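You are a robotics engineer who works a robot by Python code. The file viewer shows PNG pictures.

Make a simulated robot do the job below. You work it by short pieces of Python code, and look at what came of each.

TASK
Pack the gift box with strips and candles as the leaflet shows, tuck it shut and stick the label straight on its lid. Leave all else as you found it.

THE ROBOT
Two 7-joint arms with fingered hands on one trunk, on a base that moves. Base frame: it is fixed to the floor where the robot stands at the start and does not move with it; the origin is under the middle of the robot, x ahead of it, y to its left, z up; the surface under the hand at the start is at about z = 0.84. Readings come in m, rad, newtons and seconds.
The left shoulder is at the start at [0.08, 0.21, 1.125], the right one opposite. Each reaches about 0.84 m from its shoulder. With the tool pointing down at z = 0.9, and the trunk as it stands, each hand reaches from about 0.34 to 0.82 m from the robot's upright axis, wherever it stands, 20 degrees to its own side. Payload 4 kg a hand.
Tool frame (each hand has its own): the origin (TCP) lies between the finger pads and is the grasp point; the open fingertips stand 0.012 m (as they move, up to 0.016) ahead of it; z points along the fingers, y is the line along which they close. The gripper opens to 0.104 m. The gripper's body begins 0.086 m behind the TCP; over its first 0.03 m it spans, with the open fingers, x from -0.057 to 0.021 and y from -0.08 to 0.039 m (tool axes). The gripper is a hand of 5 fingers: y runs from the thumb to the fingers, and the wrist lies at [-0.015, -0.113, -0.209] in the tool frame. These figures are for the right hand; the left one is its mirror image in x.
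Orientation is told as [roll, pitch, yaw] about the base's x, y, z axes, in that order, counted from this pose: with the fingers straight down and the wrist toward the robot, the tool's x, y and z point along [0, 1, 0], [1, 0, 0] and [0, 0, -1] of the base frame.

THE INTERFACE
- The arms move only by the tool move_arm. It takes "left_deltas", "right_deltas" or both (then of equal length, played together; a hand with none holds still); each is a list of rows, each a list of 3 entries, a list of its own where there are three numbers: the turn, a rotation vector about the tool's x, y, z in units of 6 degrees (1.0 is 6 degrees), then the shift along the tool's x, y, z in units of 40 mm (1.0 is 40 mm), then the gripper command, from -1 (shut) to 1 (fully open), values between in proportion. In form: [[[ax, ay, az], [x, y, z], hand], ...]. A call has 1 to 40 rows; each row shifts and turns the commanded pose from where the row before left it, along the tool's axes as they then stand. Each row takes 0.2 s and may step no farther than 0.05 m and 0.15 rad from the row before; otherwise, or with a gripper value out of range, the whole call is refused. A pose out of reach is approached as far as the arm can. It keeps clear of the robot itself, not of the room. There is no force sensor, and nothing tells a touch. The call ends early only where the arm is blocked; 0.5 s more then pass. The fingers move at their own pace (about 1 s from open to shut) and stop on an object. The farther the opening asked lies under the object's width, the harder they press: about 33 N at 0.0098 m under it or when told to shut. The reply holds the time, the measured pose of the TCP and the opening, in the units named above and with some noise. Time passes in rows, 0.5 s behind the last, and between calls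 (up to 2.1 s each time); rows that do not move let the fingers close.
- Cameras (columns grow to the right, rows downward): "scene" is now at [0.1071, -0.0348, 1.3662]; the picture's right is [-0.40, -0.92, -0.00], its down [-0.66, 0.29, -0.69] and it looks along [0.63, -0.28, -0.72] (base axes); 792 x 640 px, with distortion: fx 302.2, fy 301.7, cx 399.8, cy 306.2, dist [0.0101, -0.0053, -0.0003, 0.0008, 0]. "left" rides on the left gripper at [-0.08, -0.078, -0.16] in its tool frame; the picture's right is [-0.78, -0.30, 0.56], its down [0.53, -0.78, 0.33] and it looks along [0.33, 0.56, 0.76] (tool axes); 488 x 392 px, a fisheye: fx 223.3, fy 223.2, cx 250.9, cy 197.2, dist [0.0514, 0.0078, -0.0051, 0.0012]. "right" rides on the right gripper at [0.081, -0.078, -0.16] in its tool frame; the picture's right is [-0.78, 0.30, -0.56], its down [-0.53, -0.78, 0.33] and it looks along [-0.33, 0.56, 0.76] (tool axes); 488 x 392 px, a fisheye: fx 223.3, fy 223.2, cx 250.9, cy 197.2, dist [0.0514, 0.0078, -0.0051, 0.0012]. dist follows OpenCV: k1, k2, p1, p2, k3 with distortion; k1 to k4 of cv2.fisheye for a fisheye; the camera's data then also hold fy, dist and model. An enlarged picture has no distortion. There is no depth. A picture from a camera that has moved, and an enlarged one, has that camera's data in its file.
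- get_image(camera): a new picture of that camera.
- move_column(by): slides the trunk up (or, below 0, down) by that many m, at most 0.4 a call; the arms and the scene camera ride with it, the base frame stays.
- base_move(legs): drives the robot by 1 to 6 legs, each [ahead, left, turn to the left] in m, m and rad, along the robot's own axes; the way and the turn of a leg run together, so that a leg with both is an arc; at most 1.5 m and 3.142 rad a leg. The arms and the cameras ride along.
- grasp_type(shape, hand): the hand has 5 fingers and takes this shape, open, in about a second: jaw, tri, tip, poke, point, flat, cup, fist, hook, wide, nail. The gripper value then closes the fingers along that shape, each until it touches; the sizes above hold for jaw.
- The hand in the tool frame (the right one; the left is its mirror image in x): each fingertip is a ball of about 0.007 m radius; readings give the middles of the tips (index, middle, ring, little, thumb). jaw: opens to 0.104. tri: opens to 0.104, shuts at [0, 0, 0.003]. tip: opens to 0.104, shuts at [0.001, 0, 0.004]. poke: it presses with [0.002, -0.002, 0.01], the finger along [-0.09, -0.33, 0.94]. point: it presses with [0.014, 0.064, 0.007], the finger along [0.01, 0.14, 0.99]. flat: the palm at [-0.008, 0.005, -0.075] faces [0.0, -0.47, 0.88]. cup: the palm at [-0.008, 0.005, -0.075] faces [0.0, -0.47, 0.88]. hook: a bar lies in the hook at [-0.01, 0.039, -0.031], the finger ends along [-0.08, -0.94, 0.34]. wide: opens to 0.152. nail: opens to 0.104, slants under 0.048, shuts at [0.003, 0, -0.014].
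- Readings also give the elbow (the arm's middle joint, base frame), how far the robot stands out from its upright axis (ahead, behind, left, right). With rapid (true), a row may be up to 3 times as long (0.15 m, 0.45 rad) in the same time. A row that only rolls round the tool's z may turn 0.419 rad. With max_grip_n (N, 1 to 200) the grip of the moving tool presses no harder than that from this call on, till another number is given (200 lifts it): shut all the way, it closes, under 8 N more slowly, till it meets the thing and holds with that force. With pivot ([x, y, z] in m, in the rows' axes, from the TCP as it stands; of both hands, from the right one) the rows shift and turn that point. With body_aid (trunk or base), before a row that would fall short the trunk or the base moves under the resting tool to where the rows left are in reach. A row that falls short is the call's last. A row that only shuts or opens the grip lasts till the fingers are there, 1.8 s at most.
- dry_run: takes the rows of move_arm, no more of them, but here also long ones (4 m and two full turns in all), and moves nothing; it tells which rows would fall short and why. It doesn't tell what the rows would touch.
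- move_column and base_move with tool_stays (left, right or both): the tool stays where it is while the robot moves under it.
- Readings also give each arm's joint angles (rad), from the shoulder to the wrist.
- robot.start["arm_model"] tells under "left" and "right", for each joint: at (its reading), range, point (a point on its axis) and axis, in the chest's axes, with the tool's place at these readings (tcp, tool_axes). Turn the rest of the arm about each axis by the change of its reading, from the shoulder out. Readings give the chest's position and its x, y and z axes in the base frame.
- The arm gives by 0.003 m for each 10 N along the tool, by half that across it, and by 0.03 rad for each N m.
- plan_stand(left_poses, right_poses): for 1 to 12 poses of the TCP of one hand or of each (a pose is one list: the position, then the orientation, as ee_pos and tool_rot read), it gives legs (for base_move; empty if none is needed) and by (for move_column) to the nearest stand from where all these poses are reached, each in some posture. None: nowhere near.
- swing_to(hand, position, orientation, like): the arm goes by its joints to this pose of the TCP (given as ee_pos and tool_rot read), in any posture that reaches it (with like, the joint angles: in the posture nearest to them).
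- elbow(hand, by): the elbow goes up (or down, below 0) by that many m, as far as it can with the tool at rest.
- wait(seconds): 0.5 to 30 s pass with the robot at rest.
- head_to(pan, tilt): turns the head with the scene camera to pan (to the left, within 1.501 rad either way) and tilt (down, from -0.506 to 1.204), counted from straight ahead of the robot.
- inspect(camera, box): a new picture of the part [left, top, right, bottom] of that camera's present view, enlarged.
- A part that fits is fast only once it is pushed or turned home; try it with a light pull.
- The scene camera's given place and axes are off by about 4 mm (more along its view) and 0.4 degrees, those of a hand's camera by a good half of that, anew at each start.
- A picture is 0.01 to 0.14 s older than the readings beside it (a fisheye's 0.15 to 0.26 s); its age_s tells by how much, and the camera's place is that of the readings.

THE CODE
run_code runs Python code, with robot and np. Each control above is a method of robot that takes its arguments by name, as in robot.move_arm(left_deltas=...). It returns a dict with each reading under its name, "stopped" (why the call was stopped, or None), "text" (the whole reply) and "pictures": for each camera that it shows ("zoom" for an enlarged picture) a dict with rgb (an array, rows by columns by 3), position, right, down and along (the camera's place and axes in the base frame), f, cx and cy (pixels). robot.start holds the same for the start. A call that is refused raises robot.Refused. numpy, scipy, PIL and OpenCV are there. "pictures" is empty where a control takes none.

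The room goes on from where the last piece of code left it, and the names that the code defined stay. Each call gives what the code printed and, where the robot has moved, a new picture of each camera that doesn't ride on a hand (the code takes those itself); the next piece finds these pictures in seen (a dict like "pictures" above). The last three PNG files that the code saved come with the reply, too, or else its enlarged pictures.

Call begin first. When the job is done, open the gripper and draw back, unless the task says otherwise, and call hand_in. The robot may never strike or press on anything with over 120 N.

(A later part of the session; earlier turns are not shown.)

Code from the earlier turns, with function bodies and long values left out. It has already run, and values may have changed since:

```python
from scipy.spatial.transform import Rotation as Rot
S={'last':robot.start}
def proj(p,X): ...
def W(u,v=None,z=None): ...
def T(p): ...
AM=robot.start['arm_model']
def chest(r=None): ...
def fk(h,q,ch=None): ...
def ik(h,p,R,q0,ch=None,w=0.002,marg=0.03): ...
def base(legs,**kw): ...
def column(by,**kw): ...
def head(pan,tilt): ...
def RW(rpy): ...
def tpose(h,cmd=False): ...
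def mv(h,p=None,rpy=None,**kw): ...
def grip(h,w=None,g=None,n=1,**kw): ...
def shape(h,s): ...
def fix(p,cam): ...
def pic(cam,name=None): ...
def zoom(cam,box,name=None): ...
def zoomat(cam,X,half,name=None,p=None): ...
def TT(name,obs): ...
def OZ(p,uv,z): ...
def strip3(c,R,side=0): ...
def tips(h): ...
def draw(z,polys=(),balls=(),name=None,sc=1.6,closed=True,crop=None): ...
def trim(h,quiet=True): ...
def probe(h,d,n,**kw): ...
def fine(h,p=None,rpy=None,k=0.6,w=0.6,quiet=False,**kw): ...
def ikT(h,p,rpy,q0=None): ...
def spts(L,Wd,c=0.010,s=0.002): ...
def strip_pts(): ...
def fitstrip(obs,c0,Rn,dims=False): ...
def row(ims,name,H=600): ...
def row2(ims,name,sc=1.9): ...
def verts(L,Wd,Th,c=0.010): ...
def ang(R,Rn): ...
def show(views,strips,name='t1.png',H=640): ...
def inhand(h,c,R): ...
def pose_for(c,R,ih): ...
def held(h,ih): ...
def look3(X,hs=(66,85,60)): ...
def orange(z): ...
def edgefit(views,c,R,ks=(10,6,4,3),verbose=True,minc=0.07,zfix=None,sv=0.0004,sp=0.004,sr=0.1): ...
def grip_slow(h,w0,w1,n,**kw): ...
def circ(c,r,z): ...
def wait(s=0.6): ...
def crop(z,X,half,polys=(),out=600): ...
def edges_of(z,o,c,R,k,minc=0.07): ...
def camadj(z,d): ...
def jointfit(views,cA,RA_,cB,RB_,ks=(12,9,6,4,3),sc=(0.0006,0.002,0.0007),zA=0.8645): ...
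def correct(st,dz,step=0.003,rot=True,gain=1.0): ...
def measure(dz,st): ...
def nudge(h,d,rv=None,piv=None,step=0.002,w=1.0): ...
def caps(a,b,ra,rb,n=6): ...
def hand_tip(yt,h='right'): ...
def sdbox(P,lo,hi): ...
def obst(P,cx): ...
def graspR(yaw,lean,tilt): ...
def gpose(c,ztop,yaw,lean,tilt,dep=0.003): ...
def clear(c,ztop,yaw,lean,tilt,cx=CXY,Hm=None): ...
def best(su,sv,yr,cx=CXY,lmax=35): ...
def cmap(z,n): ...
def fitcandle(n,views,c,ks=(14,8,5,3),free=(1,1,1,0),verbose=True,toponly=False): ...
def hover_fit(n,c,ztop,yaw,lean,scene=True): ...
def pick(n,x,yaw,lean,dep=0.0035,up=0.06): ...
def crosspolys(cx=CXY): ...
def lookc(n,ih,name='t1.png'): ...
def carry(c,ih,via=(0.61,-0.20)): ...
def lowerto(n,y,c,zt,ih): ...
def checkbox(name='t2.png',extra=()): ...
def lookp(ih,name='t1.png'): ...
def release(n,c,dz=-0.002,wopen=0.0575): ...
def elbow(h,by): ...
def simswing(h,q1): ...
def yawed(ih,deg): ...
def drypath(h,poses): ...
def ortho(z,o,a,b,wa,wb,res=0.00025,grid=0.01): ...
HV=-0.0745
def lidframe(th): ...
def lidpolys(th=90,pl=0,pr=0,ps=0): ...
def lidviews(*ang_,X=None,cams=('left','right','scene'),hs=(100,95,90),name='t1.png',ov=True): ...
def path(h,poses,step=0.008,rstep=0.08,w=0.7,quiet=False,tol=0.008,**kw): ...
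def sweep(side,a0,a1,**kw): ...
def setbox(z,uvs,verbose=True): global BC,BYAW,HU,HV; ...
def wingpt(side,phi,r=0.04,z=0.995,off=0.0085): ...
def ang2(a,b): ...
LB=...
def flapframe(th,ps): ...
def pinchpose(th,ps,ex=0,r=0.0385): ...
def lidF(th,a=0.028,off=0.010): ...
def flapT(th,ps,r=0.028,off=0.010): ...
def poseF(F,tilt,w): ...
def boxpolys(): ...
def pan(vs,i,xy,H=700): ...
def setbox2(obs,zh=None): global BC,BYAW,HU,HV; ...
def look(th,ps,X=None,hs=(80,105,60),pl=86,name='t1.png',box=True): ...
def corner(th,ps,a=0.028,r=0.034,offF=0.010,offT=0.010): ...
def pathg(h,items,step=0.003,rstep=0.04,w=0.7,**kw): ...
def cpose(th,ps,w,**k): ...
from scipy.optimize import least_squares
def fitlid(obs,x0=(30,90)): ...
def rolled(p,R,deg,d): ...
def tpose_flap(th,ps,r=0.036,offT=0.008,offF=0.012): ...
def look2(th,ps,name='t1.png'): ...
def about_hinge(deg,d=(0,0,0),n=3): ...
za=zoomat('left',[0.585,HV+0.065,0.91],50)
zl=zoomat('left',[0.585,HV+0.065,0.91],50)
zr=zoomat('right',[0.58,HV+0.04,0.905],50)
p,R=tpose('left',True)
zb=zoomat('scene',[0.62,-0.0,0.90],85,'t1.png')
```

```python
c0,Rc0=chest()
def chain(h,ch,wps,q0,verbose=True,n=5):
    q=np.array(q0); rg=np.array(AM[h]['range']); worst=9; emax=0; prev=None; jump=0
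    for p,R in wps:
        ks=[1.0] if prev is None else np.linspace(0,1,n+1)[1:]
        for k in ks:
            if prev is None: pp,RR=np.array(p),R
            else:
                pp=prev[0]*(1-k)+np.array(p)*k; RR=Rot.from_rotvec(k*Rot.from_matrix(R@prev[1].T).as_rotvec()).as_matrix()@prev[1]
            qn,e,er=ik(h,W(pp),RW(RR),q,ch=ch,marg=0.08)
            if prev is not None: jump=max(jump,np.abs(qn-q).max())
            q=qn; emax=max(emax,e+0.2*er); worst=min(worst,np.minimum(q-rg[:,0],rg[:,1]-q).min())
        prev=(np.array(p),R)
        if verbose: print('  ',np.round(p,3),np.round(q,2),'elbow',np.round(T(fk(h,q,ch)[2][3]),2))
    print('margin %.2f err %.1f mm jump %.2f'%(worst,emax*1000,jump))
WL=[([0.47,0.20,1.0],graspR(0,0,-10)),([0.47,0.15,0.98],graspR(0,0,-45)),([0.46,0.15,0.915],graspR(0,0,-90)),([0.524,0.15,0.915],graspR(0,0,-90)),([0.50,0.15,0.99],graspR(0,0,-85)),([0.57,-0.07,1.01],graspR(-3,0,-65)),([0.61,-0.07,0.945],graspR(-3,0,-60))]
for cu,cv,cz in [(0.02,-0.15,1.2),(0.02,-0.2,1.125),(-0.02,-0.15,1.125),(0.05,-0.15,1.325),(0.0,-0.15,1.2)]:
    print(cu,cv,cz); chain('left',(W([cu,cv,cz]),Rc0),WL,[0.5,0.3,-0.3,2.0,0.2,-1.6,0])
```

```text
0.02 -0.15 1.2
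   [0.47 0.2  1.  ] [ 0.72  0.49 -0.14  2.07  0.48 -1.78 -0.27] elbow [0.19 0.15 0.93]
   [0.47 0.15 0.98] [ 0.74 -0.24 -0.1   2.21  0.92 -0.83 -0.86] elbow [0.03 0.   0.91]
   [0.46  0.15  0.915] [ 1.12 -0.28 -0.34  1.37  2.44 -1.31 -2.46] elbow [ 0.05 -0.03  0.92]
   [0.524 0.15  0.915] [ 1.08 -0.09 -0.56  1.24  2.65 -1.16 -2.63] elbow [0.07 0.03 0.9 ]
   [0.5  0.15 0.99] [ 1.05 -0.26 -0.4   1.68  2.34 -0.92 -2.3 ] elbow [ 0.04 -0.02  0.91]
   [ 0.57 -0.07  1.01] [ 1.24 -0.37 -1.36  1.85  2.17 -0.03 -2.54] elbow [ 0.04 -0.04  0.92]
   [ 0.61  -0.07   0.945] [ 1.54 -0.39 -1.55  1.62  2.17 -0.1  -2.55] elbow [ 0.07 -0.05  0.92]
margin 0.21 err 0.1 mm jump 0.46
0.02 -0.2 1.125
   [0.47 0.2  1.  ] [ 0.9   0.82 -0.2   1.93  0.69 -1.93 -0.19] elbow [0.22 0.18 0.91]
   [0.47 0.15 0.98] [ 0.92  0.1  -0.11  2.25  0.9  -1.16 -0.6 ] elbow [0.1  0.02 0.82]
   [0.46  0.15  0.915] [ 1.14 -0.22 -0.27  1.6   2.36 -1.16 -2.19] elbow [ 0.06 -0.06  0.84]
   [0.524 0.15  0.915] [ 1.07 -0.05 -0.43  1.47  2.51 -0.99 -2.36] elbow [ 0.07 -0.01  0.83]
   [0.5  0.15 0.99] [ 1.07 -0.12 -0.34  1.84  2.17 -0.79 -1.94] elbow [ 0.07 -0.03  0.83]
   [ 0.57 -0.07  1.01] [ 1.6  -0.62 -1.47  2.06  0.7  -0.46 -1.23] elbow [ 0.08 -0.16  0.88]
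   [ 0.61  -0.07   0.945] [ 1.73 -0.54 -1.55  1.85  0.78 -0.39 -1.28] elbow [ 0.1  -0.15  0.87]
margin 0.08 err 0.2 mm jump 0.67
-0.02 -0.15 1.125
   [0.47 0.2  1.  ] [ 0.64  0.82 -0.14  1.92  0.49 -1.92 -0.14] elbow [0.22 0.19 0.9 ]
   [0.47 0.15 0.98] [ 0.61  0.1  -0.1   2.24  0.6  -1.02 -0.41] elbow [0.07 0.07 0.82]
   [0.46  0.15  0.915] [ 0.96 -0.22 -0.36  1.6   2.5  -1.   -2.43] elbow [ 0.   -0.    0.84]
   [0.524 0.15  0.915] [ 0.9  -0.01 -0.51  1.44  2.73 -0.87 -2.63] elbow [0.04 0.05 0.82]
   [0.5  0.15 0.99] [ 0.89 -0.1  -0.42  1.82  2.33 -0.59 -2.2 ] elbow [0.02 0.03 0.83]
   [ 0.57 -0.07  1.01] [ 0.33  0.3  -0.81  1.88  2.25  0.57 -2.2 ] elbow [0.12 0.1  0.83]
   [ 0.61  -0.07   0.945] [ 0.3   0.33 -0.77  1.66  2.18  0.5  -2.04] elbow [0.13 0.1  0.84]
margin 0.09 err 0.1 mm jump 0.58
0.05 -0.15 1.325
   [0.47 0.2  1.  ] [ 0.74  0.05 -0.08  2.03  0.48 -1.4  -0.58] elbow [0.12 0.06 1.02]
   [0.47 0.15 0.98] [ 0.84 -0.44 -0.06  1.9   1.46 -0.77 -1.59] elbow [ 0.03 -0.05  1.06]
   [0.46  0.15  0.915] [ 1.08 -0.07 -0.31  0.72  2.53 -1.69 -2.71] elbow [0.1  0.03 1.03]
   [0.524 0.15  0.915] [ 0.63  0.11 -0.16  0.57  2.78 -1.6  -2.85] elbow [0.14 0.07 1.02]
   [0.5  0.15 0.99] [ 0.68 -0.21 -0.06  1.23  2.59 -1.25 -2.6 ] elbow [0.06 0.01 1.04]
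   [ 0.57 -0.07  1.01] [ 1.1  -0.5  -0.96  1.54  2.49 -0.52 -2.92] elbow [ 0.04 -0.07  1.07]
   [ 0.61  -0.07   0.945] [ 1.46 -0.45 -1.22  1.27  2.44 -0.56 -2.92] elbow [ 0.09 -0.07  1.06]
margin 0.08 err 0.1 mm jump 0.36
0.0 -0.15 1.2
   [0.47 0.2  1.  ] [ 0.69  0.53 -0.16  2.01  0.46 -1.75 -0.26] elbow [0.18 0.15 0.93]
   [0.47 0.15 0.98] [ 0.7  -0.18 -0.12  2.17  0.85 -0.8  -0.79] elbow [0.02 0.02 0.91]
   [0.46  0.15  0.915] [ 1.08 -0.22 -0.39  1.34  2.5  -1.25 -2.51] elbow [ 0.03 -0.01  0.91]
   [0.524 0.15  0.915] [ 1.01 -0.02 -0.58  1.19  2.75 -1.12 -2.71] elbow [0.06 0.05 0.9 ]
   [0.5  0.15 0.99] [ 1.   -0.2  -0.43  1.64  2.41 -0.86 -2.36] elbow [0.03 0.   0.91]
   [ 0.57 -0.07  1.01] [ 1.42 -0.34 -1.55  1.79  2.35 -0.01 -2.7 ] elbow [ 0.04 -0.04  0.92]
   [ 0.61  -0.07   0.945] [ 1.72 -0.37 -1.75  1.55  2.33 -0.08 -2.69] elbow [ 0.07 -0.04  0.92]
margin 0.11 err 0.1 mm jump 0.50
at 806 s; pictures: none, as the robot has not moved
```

```python
def leanR(yaw,lean): # fingers down, leaning about tool x
    return graspR(yaw,0,-lean)
WR=[([0.62,-0.22,1.05],graspR(30,0,-10)),([0.675,-0.075,0.98],graspR(60,0,-20)),([0.675,-0.075,0.915],graspR(60,0,-20))]
for cu,cv,cz in [(0.06,-0.25,1.25),(0.06,-0.28,1.2),(0.04,-0.25,1.2),(0.08,-0.25,1.3)]:
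    print(cu,cv,cz); chain('left',(W([cu,cv,cz]),Rc0),WL,[0.9,0.3,-0.3,2.0,0.5,-1.6,0])
    chain('right',(W([cu,cv,cz]),Rc0),WR,S['last']['right_joint angles'])
```

```text
0.06 -0.25 1.25
   [0.47 0.2  1.  ] [ 1.12  0.44 -0.22  1.89  0.7  -1.67 -0.58] elbow [0.18 0.06 0.97]
   [0.47 0.15 0.98] [ 1.23 -0.13 -0.12  1.95  1.29 -1.17 -1.24] elbow [ 0.12 -0.09  0.95]
   [0.46  0.15  0.915] [ 1.3  -0.03 -0.22  1.02  2.35 -1.58 -2.32] elbow [ 0.13 -0.06  0.95]
   [0.524 0.15  0.915] [ 1.14  0.1  -0.34  0.9   2.55 -1.45 -2.48] elbow [ 0.14 -0.03  0.95]
   [0.5  0.15 0.99] [ 1.23 -0.09 -0.24  1.4   2.28 -1.24 -2.13] elbow [ 0.12 -0.08  0.95]
   [ 0.57 -0.07  1.01] [ 0.98 -0.42 -0.69  1.88  1.86 -0.45 -2.09] elbow [ 0.05 -0.15  0.98]
   [ 0.61  -0.07   0.945] [ 1.14 -0.29 -0.89  1.64  2.01 -0.38 -2.23] elbow [ 0.08 -0.12  0.97]
margin 0.31 err 0.0 mm jump 0.27
   [ 0.62 -0.22  1.05] [-0.54  0.75  0.21  1.59  0.   -1.52 -0.19] elbow [ 0.3  -0.36  1.02]
   [ 0.675 -0.075  0.98 ] [-0.54  0.91  0.22  0.9   0.49 -1.03 -0.79] elbow [ 0.33 -0.34  1.05]
   [ 0.675 -0.075  0.915] [-0.54  0.86  0.24  0.77  0.56 -0.89 -0.93] elbow [ 0.32 -0.34  1.04]
margin 0.49 err 0.0 mm jump 0.20
0.06 -0.28 1.2
   [0.47 0.2  1.  ] [ 1.15  0.64 -0.2   1.82  0.77 -1.78 -0.53] elbow [0.2  0.08 0.95]
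   [0.47 0.15 0.98] [ 1.21  0.05 -0.06  1.98  1.25 -1.26 -1.04] elbow [ 0.13 -0.07  0.9 ]
   [0.46  0.15  0.915] [ 1.24 -0.02 -0.12  1.19  2.33 -1.49 -2.16] elbow [ 0.13 -0.09  0.9 ]
   [0.524 0.15  0.915] [ 1.11  0.1  -0.21  1.08  2.46 -1.35 -2.3 ] elbow [ 0.14 -0.06  0.9 ]
   [0.5  0.15 0.99] [ 1.18 -0.02 -0.16  1.51  2.23 -1.16 -1.96] elbow [ 0.12 -0.09  0.9 ]
   [ 0.57 -0.07  1.01] [ 0.87 -0.31 -0.58  2.03  1.48 -0.39 -1.57] elbow [ 0.06 -0.14  0.92]
   [ 0.61  -0.07   0.945] [ 0.88 -0.18 -0.66  1.79  1.61 -0.29 -1.7 ] elbow [ 0.08 -0.11  0.91]
margin 0.23 err 0.1 mm jump 0.29
   [ 0.62 -0.22  1.05] [-0.58  0.9   0.17  1.53 -0.06 -1.6  -0.13] elbow [ 0.32 -0.36  1.  ]
   [ 0.675 -0.075  0.98 ] [-0.59  1.03  0.21  0.86  0.41 -1.06 -0.69] elbow [ 0.34 -0.35  1.03]
   [ 0.675 -0.075  0.915] [-0.59  0.95  0.23  0.78  0.47 -0.93 -0.8 ] elbow [ 0.33 -0.36  1.01]
margin 0.40 err 0.0 mm jump 0.19
0.04 -0.25 1.2
   [0.47 0.2  1.  ] [ 1.08  0.61 -0.24  1.87  0.72 -1.75 -0.44] elbow [0.19 0.1  0.94]
   [0.47 0.15 0.98] [ 1.15 -0.01 -0.12  2.03  1.18 -1.16 -1.  ] elbow [ 0.11 -0.06  0.9 ]
   [0.46  0.15  0.915] [ 1.24 -0.07 -0.22  1.23  2.37 -1.42 -2.23] elbow [ 0.1  -0.08  0.9 ]
   [0.524 0.15  0.915] [ 1.11  0.07 -0.34  1.11  2.54 -1.27 -2.4 ] elbow [ 0.11 -0.03  0.9 ]
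   [0.5  0.15 0.99] [ 1.18 -0.07 -0.27  1.55  2.26 -1.08 -2.04] elbow [ 0.1  -0.07  0.9 ]
   [ 0.57 -0.07  1.01] [ 0.91 -0.26 -0.77  1.98  1.41 -0.24 -1.55] elbow [ 0.05 -0.1   0.91]
   [ 0.61  -0.07   0.945] [ 0.94 -0.12 -0.88  1.74  1.69 -0.13 -1.76] elbow [ 0.08 -0.07  0.9 ]
margin 0.26 err 0.2 mm jump 0.40
   [ 0.62 -0.22  1.05] [-0.51  0.92  0.2   1.5  -0.01 -1.6  -0.21] elbow [ 0.31 -0.34  1.  ]
   [ 0.675 -0.075  0.98 ] [-0.53  1.05  0.24  0.83  0.44 -1.09 -0.77] elbow [ 0.33 -0.33  1.03]
   [ 0.675 -0.075  0.915] [-0.53  0.97  0.26  0.74  0.5  -0.97 -0.89] elbow [ 0.32 -0.33  1.02]
margin 0.41 err 0.0 mm jump 0.20
0.08 -0.25 1.3
   [0.47 0.2  1.  ] [ 1.15  0.28 -0.18  1.88  0.69 -1.58 -0.75] elbow [0.18 0.02 1.01]
   [0.47 0.15 0.98] [ 1.28 -0.2  -0.08  1.83  1.38 -1.21 -1.45] elbow [ 0.13 -0.11  1.01]
   [0.46  0.15  0.915] [ 1.3   0.06 -0.18  0.73  2.33 -1.75 -2.43] elbow [ 0.15 -0.04  1.  ]
   [0.524 0.15  0.915] [ 1.08  0.18 -0.26  0.61  2.54 -1.64 -2.57] elbow [ 0.17 -0.01  1.  ]
   [0.5  0.15 0.99] [ 1.2  -0.08 -0.16  1.22  2.29 -1.4  -2.22] elbow [ 0.14 -0.08  1.  ]
   [ 0.57 -0.07  1.01] [ 1.05 -0.51 -0.61  1.76  2.   -0.66 -2.3 ] elbow [ 0.07 -0.17  1.05]
   [ 0.61  -0.07   0.945] [ 1.2  -0.37 -0.8   1.51  2.1  -0.58 -2.41] elbow [ 0.1  -0.15  1.02]
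margin 0.25 err 0.0 mm jump 0.31
   [ 0.62 -0.22  1.05] [-0.57  0.59  0.21  1.65  0.02 -1.41 -0.17] elbow [ 0.28 -0.37  1.04]
   [ 0.675 -0.075  0.98 ] [-0.55  0.8   0.19  0.92  0.54 -0.94 -0.83] elbow [ 0.33 -0.35  1.08]
   [ 0.675 -0.075  0.915] [-0.55  0.77  0.21  0.75  0.64 -0.79 -1.  ] elbow [ 0.32 -0.35  1.07]
margin 0.60 err 0.0 mm jump 0.20
at 806 s; pictures: none, as the robot has not moved
```

```python
base([[-0.104,-0.111,0]])
column(-0.055)
head(0.3,0.7)
shape('left','tri')
print(tpose('left')[0],tpose('right')[0],T(np.array(S['last']['chest position'])))
print(drypath('left',[(np.array([0.46,0.16,1.0]),graspR(0,0,-45)),(np.array([0.44,0.15,0.93]),graspR(0,0,-90)),(np.array([0.524,0.15,0.915]),graspR(0,0,-90))]))
zb=zoomat('scene',[0.60,0.03,0.90],90,'t1.png')
draw(zb,boxpolys()[:1]+[np.array(LB)],name='t1.png'); print(LB)
```

```text
[-0.0237, -0.2699, -0.352] None [0.501, 0.27, 0.495, 0.298]
[-0.0223, -0.2703, 1.2712] None
left tri 0.1002 [[-0.0076, 0.0568, 0.0039], [0.0091, 0.0526, 0.0036], [0.0245, -0.0068, -0.055], [0.0366, -0.0075, -0.0618], [-0.0001, -0.0585, 0.0015]]
[0.5184 0.1605 1.0268] [ 0.4999 -0.3882  1.0056] [ 0.073  -0.2613  1.2712]
13
every row is in reach
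left fingertips at the last pose, as now bent (base frame): [[0.544, -0.05, 0.971], [0.55, -0.034, 0.967], [0.5, 0.001, 0.907], [0.498, 0.015, 0.906], [0.545, -0.042, 0.855]]
[array([0.5121, 0.1806, 0.915 ]), array([0.5125, 0.1203, 0.915 ]), array([0.6023, 0.1209, 0.9157]), array([0.6017, 0.1809, 0.9159])]
at 812 s; pictures: scene, t1.png
```

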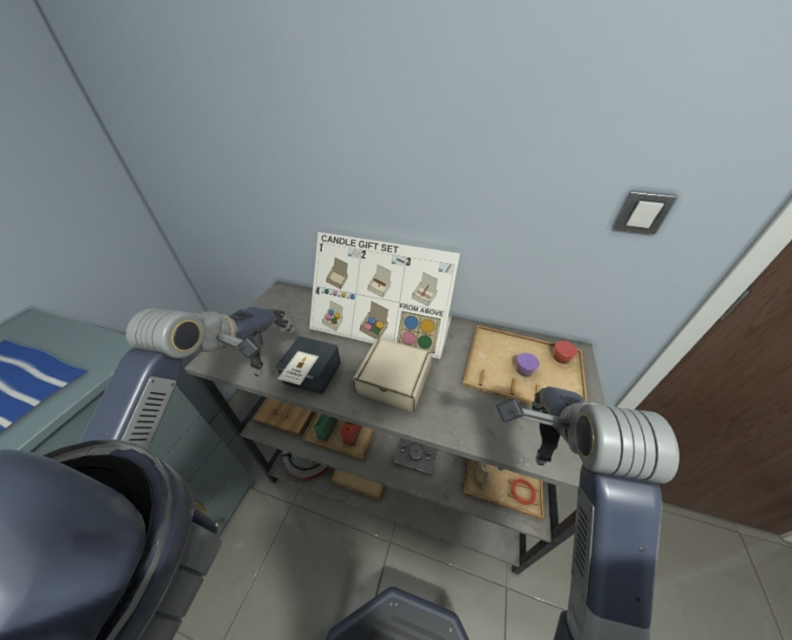

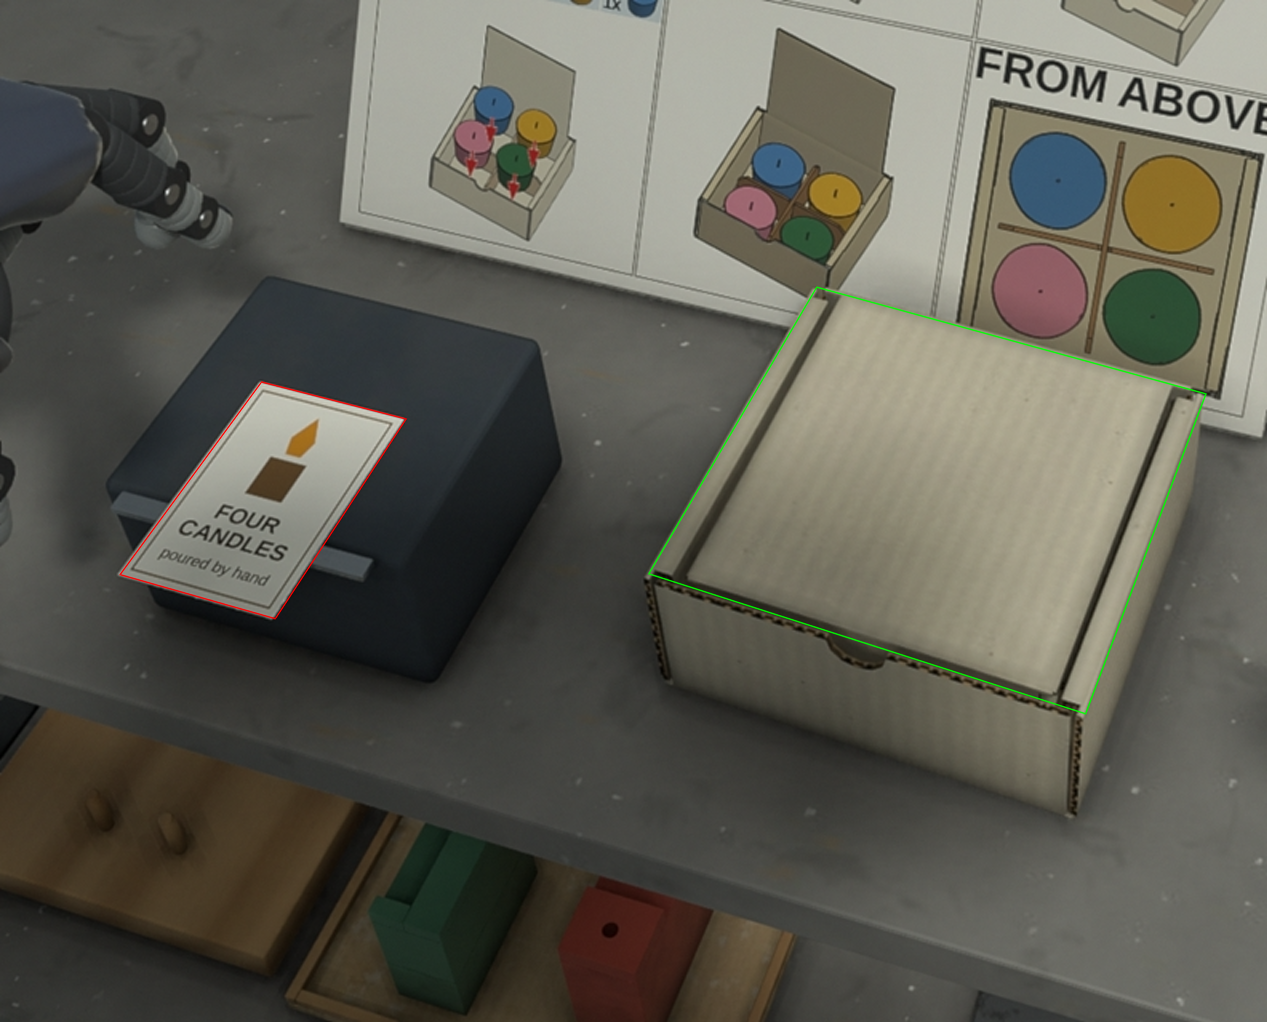

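```python
mv('left',[0.46,0.16,1.0],graspR(0,0,-45),step=0.02,rstep=0.12,g=2*0.03/0.104-1)
mv('left',[0.45,0.15,0.93],graspR(0,0,-90),step=0.02,rstep=0.12)
mv('left',[0.485,0.1505,0.915],graspR(0,0,-90),step=0.008); wait(0.7)
print(tips('left'))
zl=zoomat('left',[0.535,0.15,0.912],60); zs=zoomat('scene',[0.53,0.15,0.91],40)
row([draw(z,[np.array(LB)]) for z in (zl,zs)],'t1.png',850)
row([zl],'t2.png',900)
```

```text
left T [0.459  0.1596 0.9986] rpy [  0.7 -45.4  -0.2] w 0.0283 err mm [-1.  -0.4 -1.4] deg [ 0.5 -0.4  0.3] stop: None q [ 1.88 -0.12 -0.6   1.91  1.3  -1.34 -1.29]
left T [0.4511 0.1518 0.9305] rpy [-40.2 -89.7  40. ] w 0.0298 err mm [1.1 1.8 0.5] deg [-0.2  0.3 -0.2] stop: None q [ 1.56 -0.02 -0.37  1.    2.29 -1.66 -2.26]
left T [0.4835 0.1483 0.9153] rpy [-54.8 -89.8  54.6] w 0.0298 err mm [-1.5 -2.2  0.3] deg [-0.1  0.1 -0.2] stop: None q [ 1.45  0.07 -0.46  0.86  2.43 -1.61 -2.4 ]
[[0.4873 0.1404 0.9379]
 [0.4876 0.1574 0.9373]
 [0.4289 0.1735 0.9085]
 [0.422  0.1855 0.908 ]
 [0.4868 0.148  0.8925]]
at 818 s; pictures: scene, t1.png, t2.png
```

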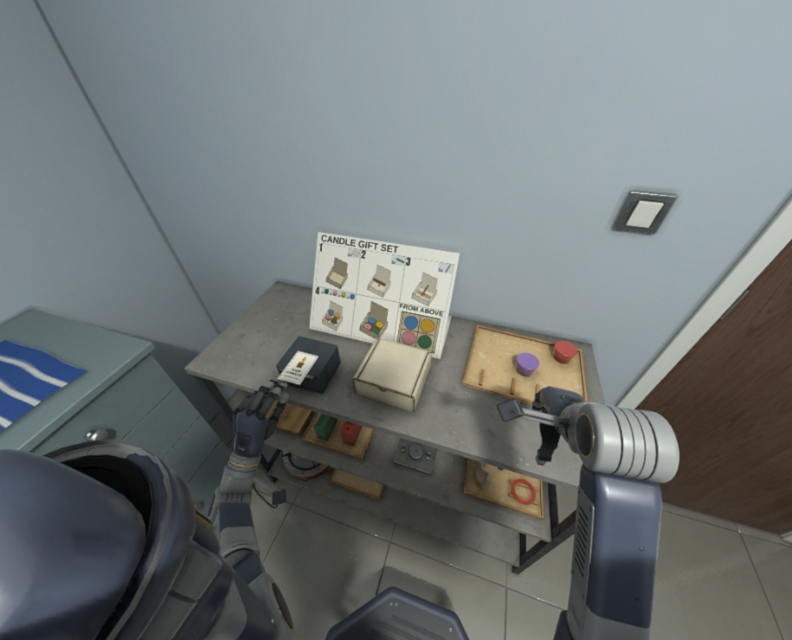

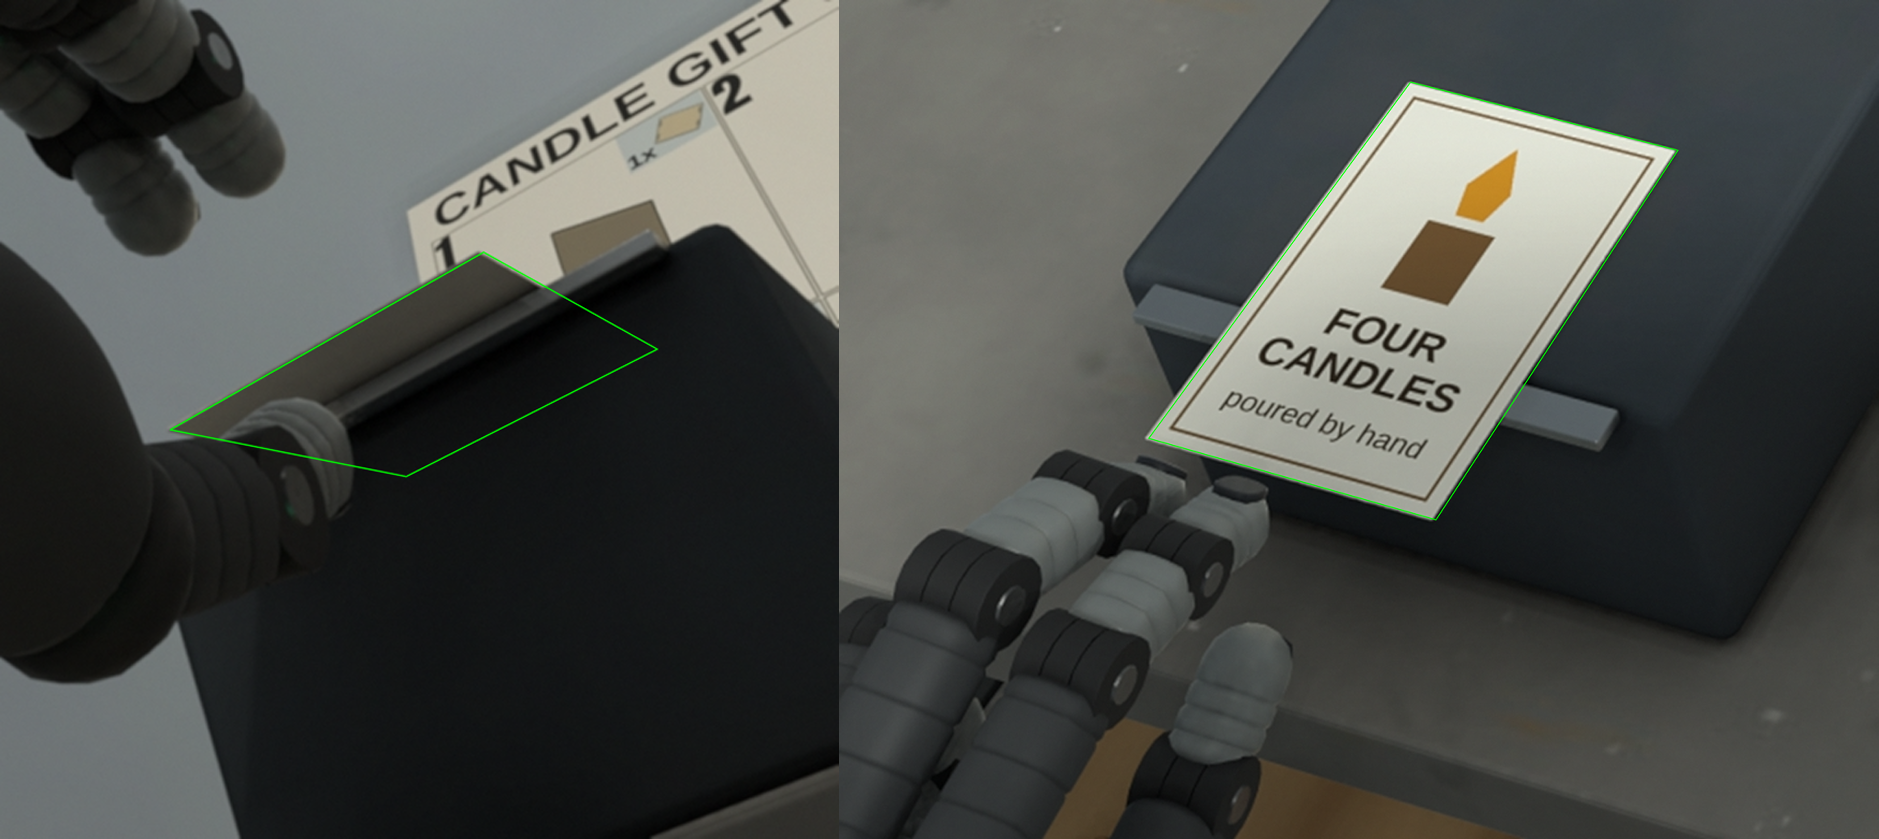

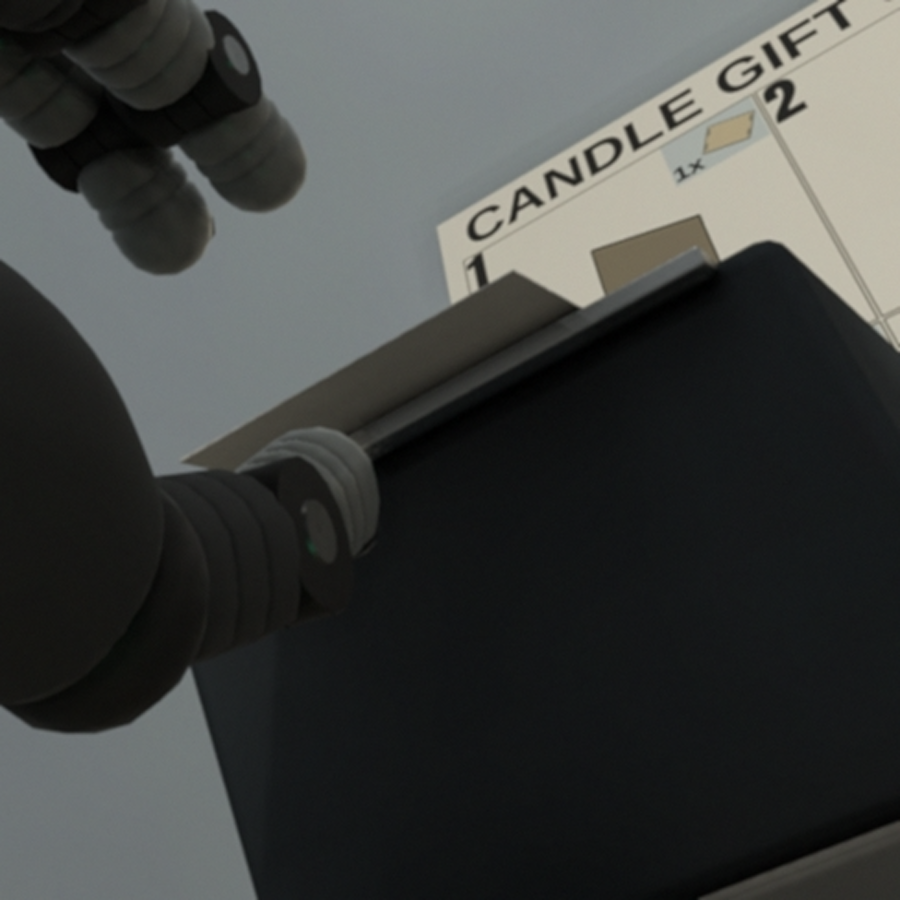

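```python
RP=graspR(0.3,0,-90)
fine('left',[0.5215,0.1505,0.9145],RP,step=0.005)
grip_slow('left',0.03,0.008,5); wait(0.5)
print(tips('left'))
zl0=zoomat('left',[0.535,0.15,0.912],50)
grip('left',g=-1,max_grip_n=18,n=2); wait(0.7)
print(tips('left'),S['last']['left_fingertips'])
zl=zoomat('left',[0.535,0.15,0.912],50); zs=zoomat('scene',[0.55,0.15,0.91],40)
row([draw(z,[np.array(LB)]) for z in (zl0,zl,zs)],'t1.png',850)
```

```text
left T [0.5216 0.1514 0.9138] rpy [-48.1 -89.9  48.3] w 0.0298 err mm [ 0.1  0.9 -0.7] deg [-0.1  0.1 -0.1] stop: None q [ 1.3   0.15 -0.5   0.78  2.58 -1.53 -2.5 ]
[[0.5245 0.1431 0.9244]
 [0.5257 0.1614 0.9241]
 [0.4604 0.1762 0.908 ]
 [0.4538 0.1889 0.9067]
 [0.5236 0.1514 0.9049]]
left T [0.5216 0.1518 0.9141] rpy [-62.  -89.9  62.2] w 0.0001 err mm [ 0.1  1.3 -0.4] deg [-0.1  0.  -0.1] stop: None q [ 1.3   0.15 -0.5   0.78  2.58 -1.53 -2.5 ]
[[0.5249 0.1424 0.9181]
 [0.525  0.1573 0.9187]
 [0.4561 0.1764 0.9069]
 [0.452  0.1874 0.9068]
 [0.5224 0.1507 0.909 ]] [[-0.0092, 0.0042, 0.0041], [0.0057, 0.0048, 0.0042], [0.0249, -0.007, -0.0647], [0.0359, -0.0071, -0.0688], [-0.0009, -0.0049, 0.0016]]
at 825 s; pictures: scene, t1.png
```

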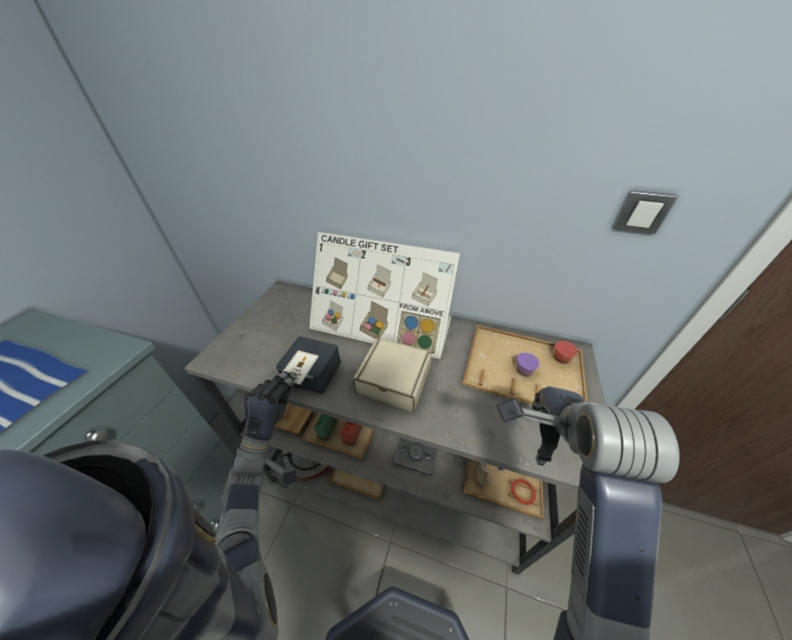

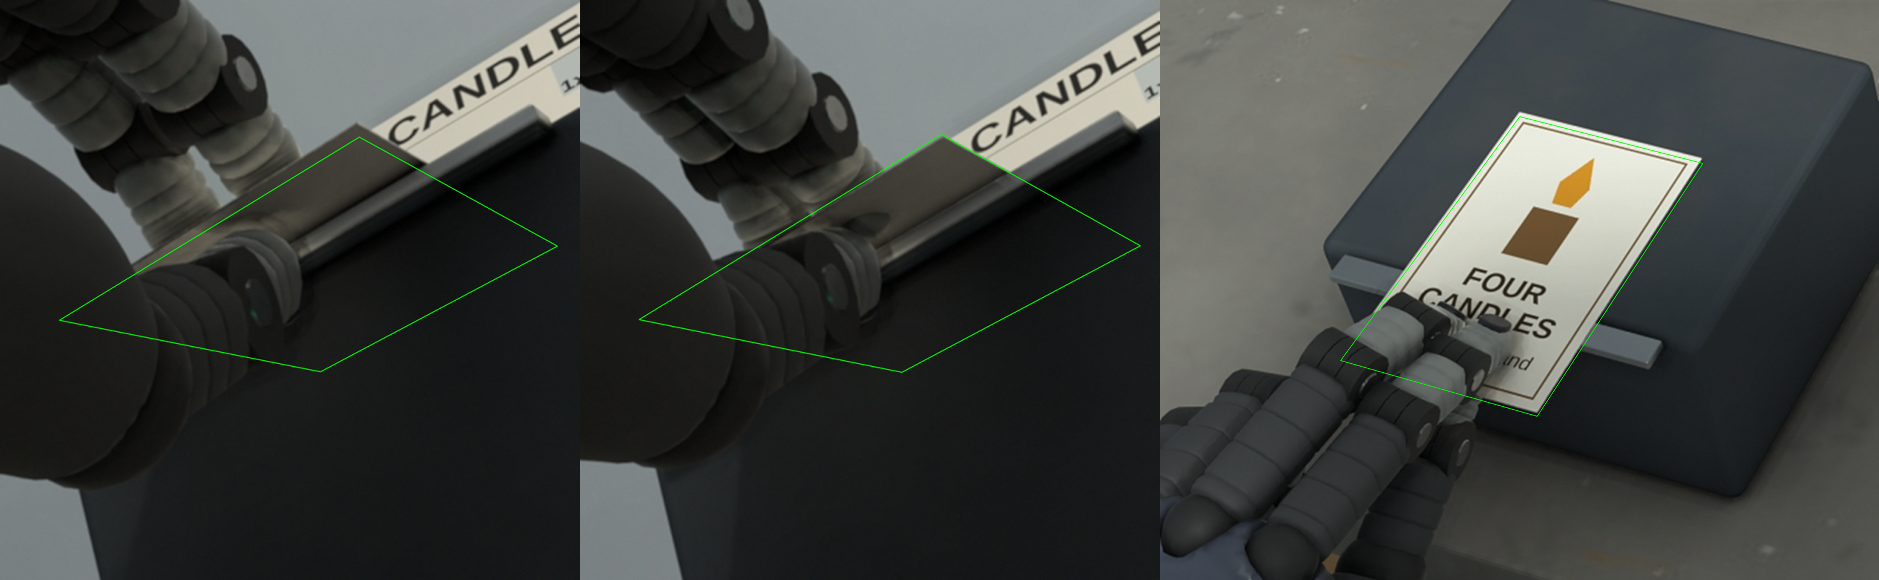

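```python
nudge('left',[-0.010,0,0.012],step=0.002)
zl=zoomat('left',[0.545,0.15,0.92],55); zs=zoomat('scene',[0.55,0.15,0.91],45)
row([draw(z,[np.array(LB)+[-0.01,0,0.012]]) for z in (zl,zs)],'t1.png',850)
```

```text
left T [0.5118 0.1509 0.9258] rpy [-49.1 -89.9  49.3] w 0.0001 err mm [ 0.3  0.4 -0.7] deg [-0.1  0.1 -0.1] stop: None q [ 1.35  0.1  -0.47  0.87  2.51 -1.52 -2.43]
at 828 s; pictures: scene, t1.png
```

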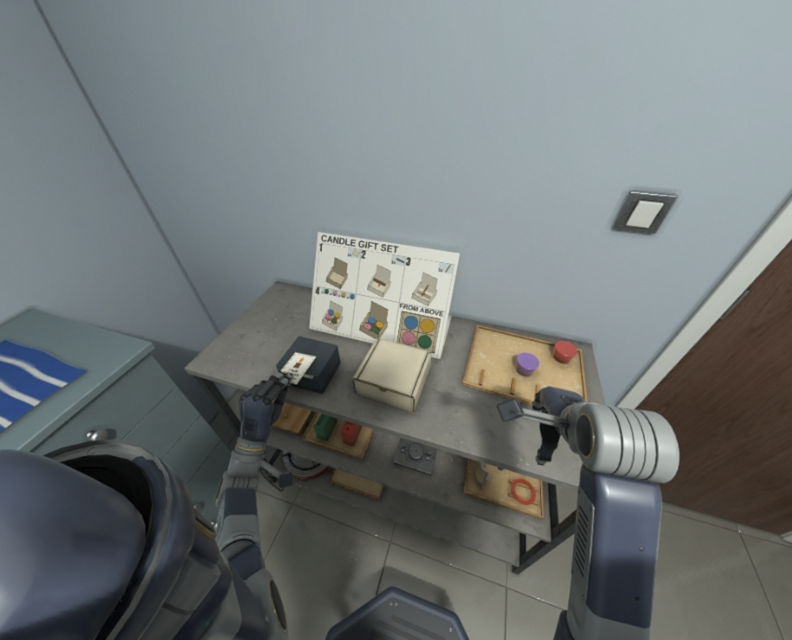

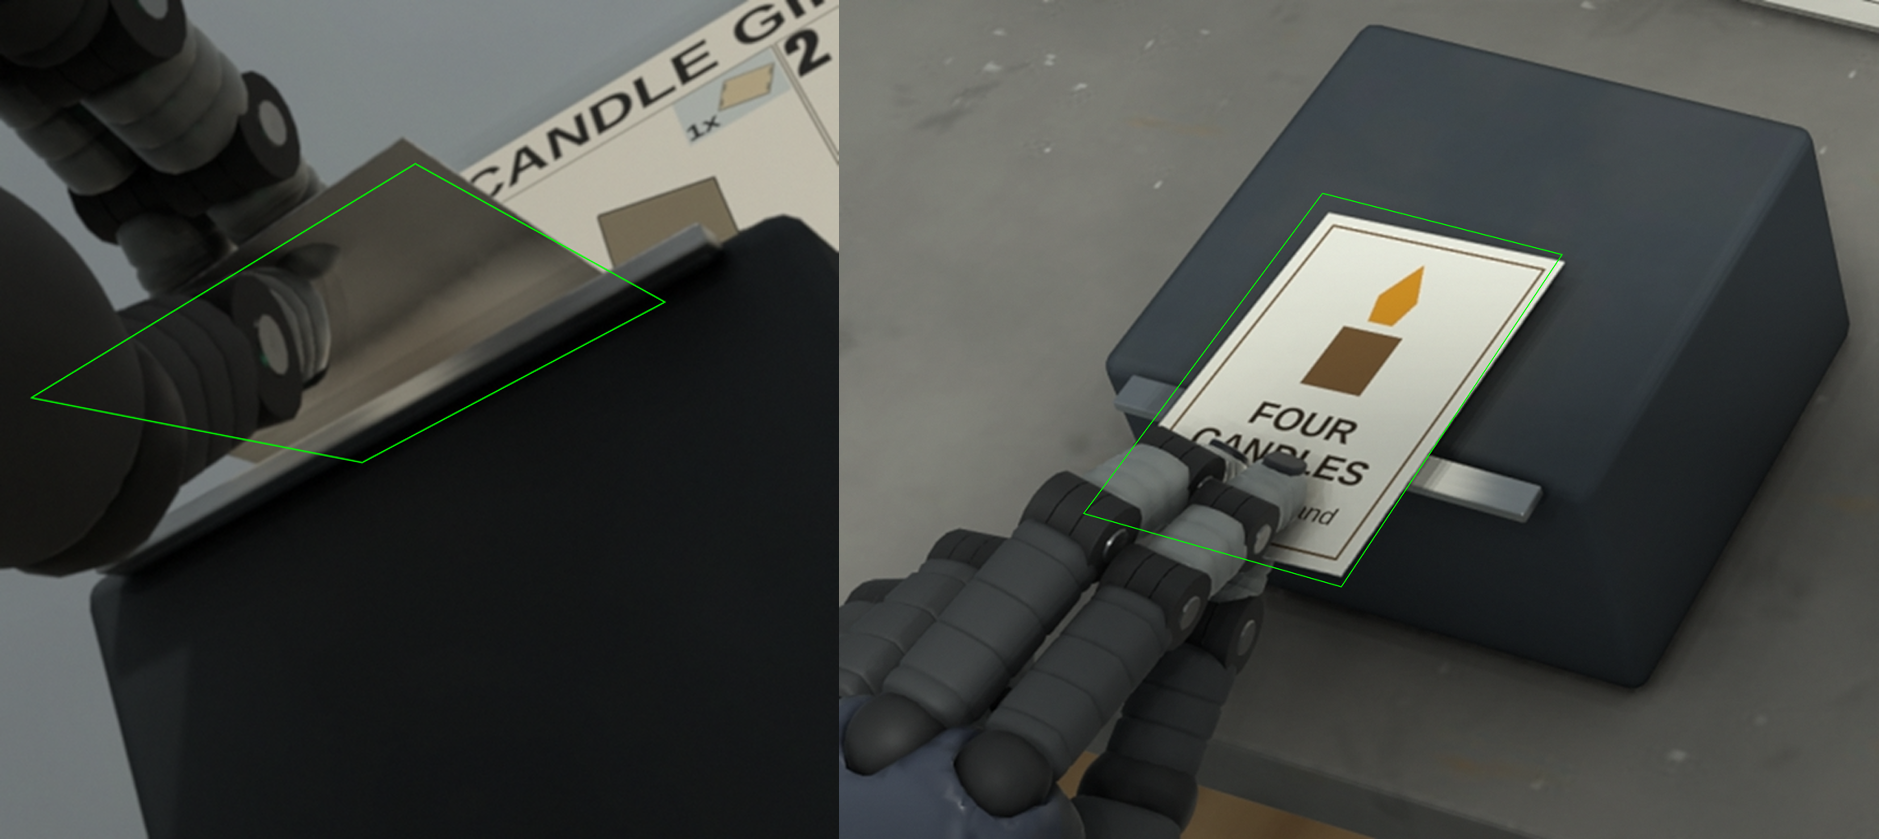

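```python
fine('left',[0.505,0.15,0.99],RP,step=0.008)
p,R=tpose('left')
zl=zoomat('left',p+[0.035,0,0],55); zs=zoomat('scene',p+[0.035,0,0],40)
row([zl,zs],'t1.png',850); print(S['last']['left_fingertips'])
```

```text
left T [0.5049 0.1497 0.9917] rpy [-48.6 -90.   48.8] w 0.0001 err mm [-0.1 -0.3  1.7] deg [-0.   0.  -0.2] stop: None q [ 1.4  -0.03 -0.41  1.22  2.38 -1.38 -2.23]
[[-0.0095, 0.0062, 0.0041], [0.0119, 0.0054, 0.0044], [0.0246, -0.0039, -0.0649], [0.0365, -0.0045, -0.071], [-0.0003, -0.0041, 0.0015]]
at 831 s; pictures: scene, t1.png
```

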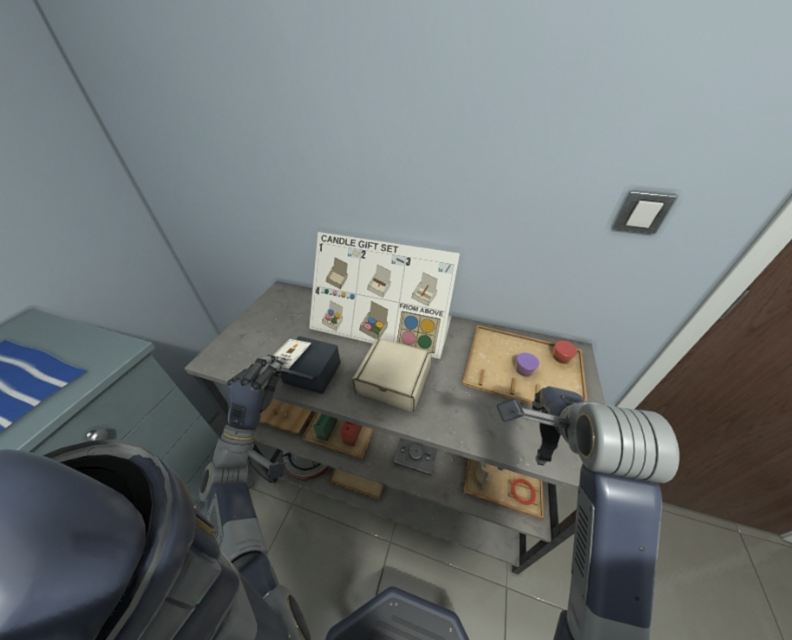

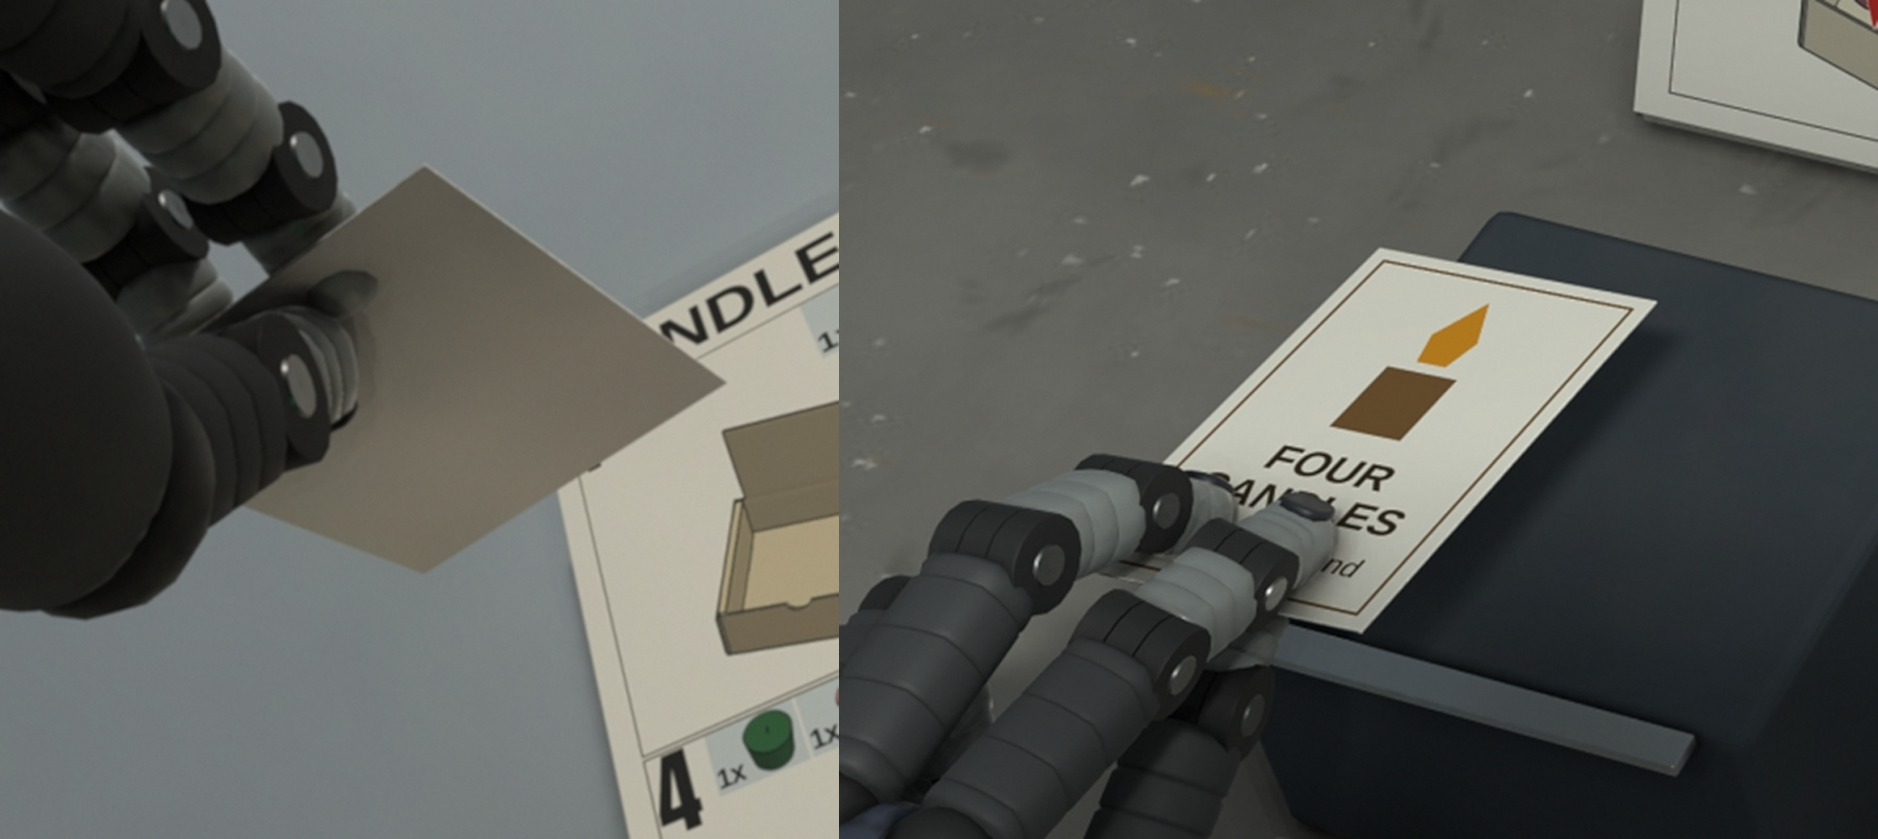

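```python
LM=dict(NL=[-0.045,0.03,0],NR=[-0.045,-0.03,0],FR=[0.045,-0.03,0],FL=[0.045,0.03,0])
def labpoly(c,R): return np.array([c+R@LM[k] for k in ('NL','NR','FR','FL')])
def fitlab(obs,c0,R0_):
    def f(x):
        R=Rot.from_rotvec(x[3:]).as_matrix()@R0_; out=[]
        for k,(z,uv) in obs:
            X=W(x[:3]+R@LM[k]); out.append((proj(z,X)[0]-uv)/z['f']*np.dot(X-z['position'],z['along'])*1000)
        return np.concatenate(out)
    r=least_squares(f,np.r_[c0,0,0,0]); R=Rot.from_rotvec(r.x[3:]).as_matrix()@R0_
    print('label',np.round(r.x[:3],4),'yaw,pitch,roll',np.round(Rot.from_matrix(R).as_euler('ZYX',degrees=True),1),'res',np.round(r.fun,1))
    return r.x[:3],R
A2=(zl,zs)
c,Rl=fitlab([('NR',pan(A2,0,(425,166),850)),('FR',pan(A2,0,(727,382),850)),('FL',pan(A2,0,(424,573),850)),('FL',pan(A2,1,(1380,248),850)),('FR',pan(A2,1,(1657,301),850)),('NR',pan(A2,1,(1362,632),850))],p+[0.035,0,0],np.eye(3))
IH=inhand('left',c,Rl); print(IH[0]); print(labpoly(c,Rl))
wait(2); zl2=zoomat('left',p+[0.035,0,0],55)
row([draw(z,[labpoly(c,Rl)]) for z in (zl,zl2,zs)],'t1.png',850)
```

```text
label [0.5413 0.1481 0.9878] yaw,pitch,roll [-0.4  7.9 -4.5] res [-0.2  0.  -0.3  0.  -0.3  0.   0.3  0.   0.4  0.1  0.2  0. ]
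[-0.0017 -0.0039  0.0364]
[[0.4967 0.1784 0.9916]
 [0.4968 0.1185 0.9963]
 [0.586  0.1179 0.9839]
 [0.5858 0.1777 0.9793]]
at 833 s; pictures: scene, t1.png
```

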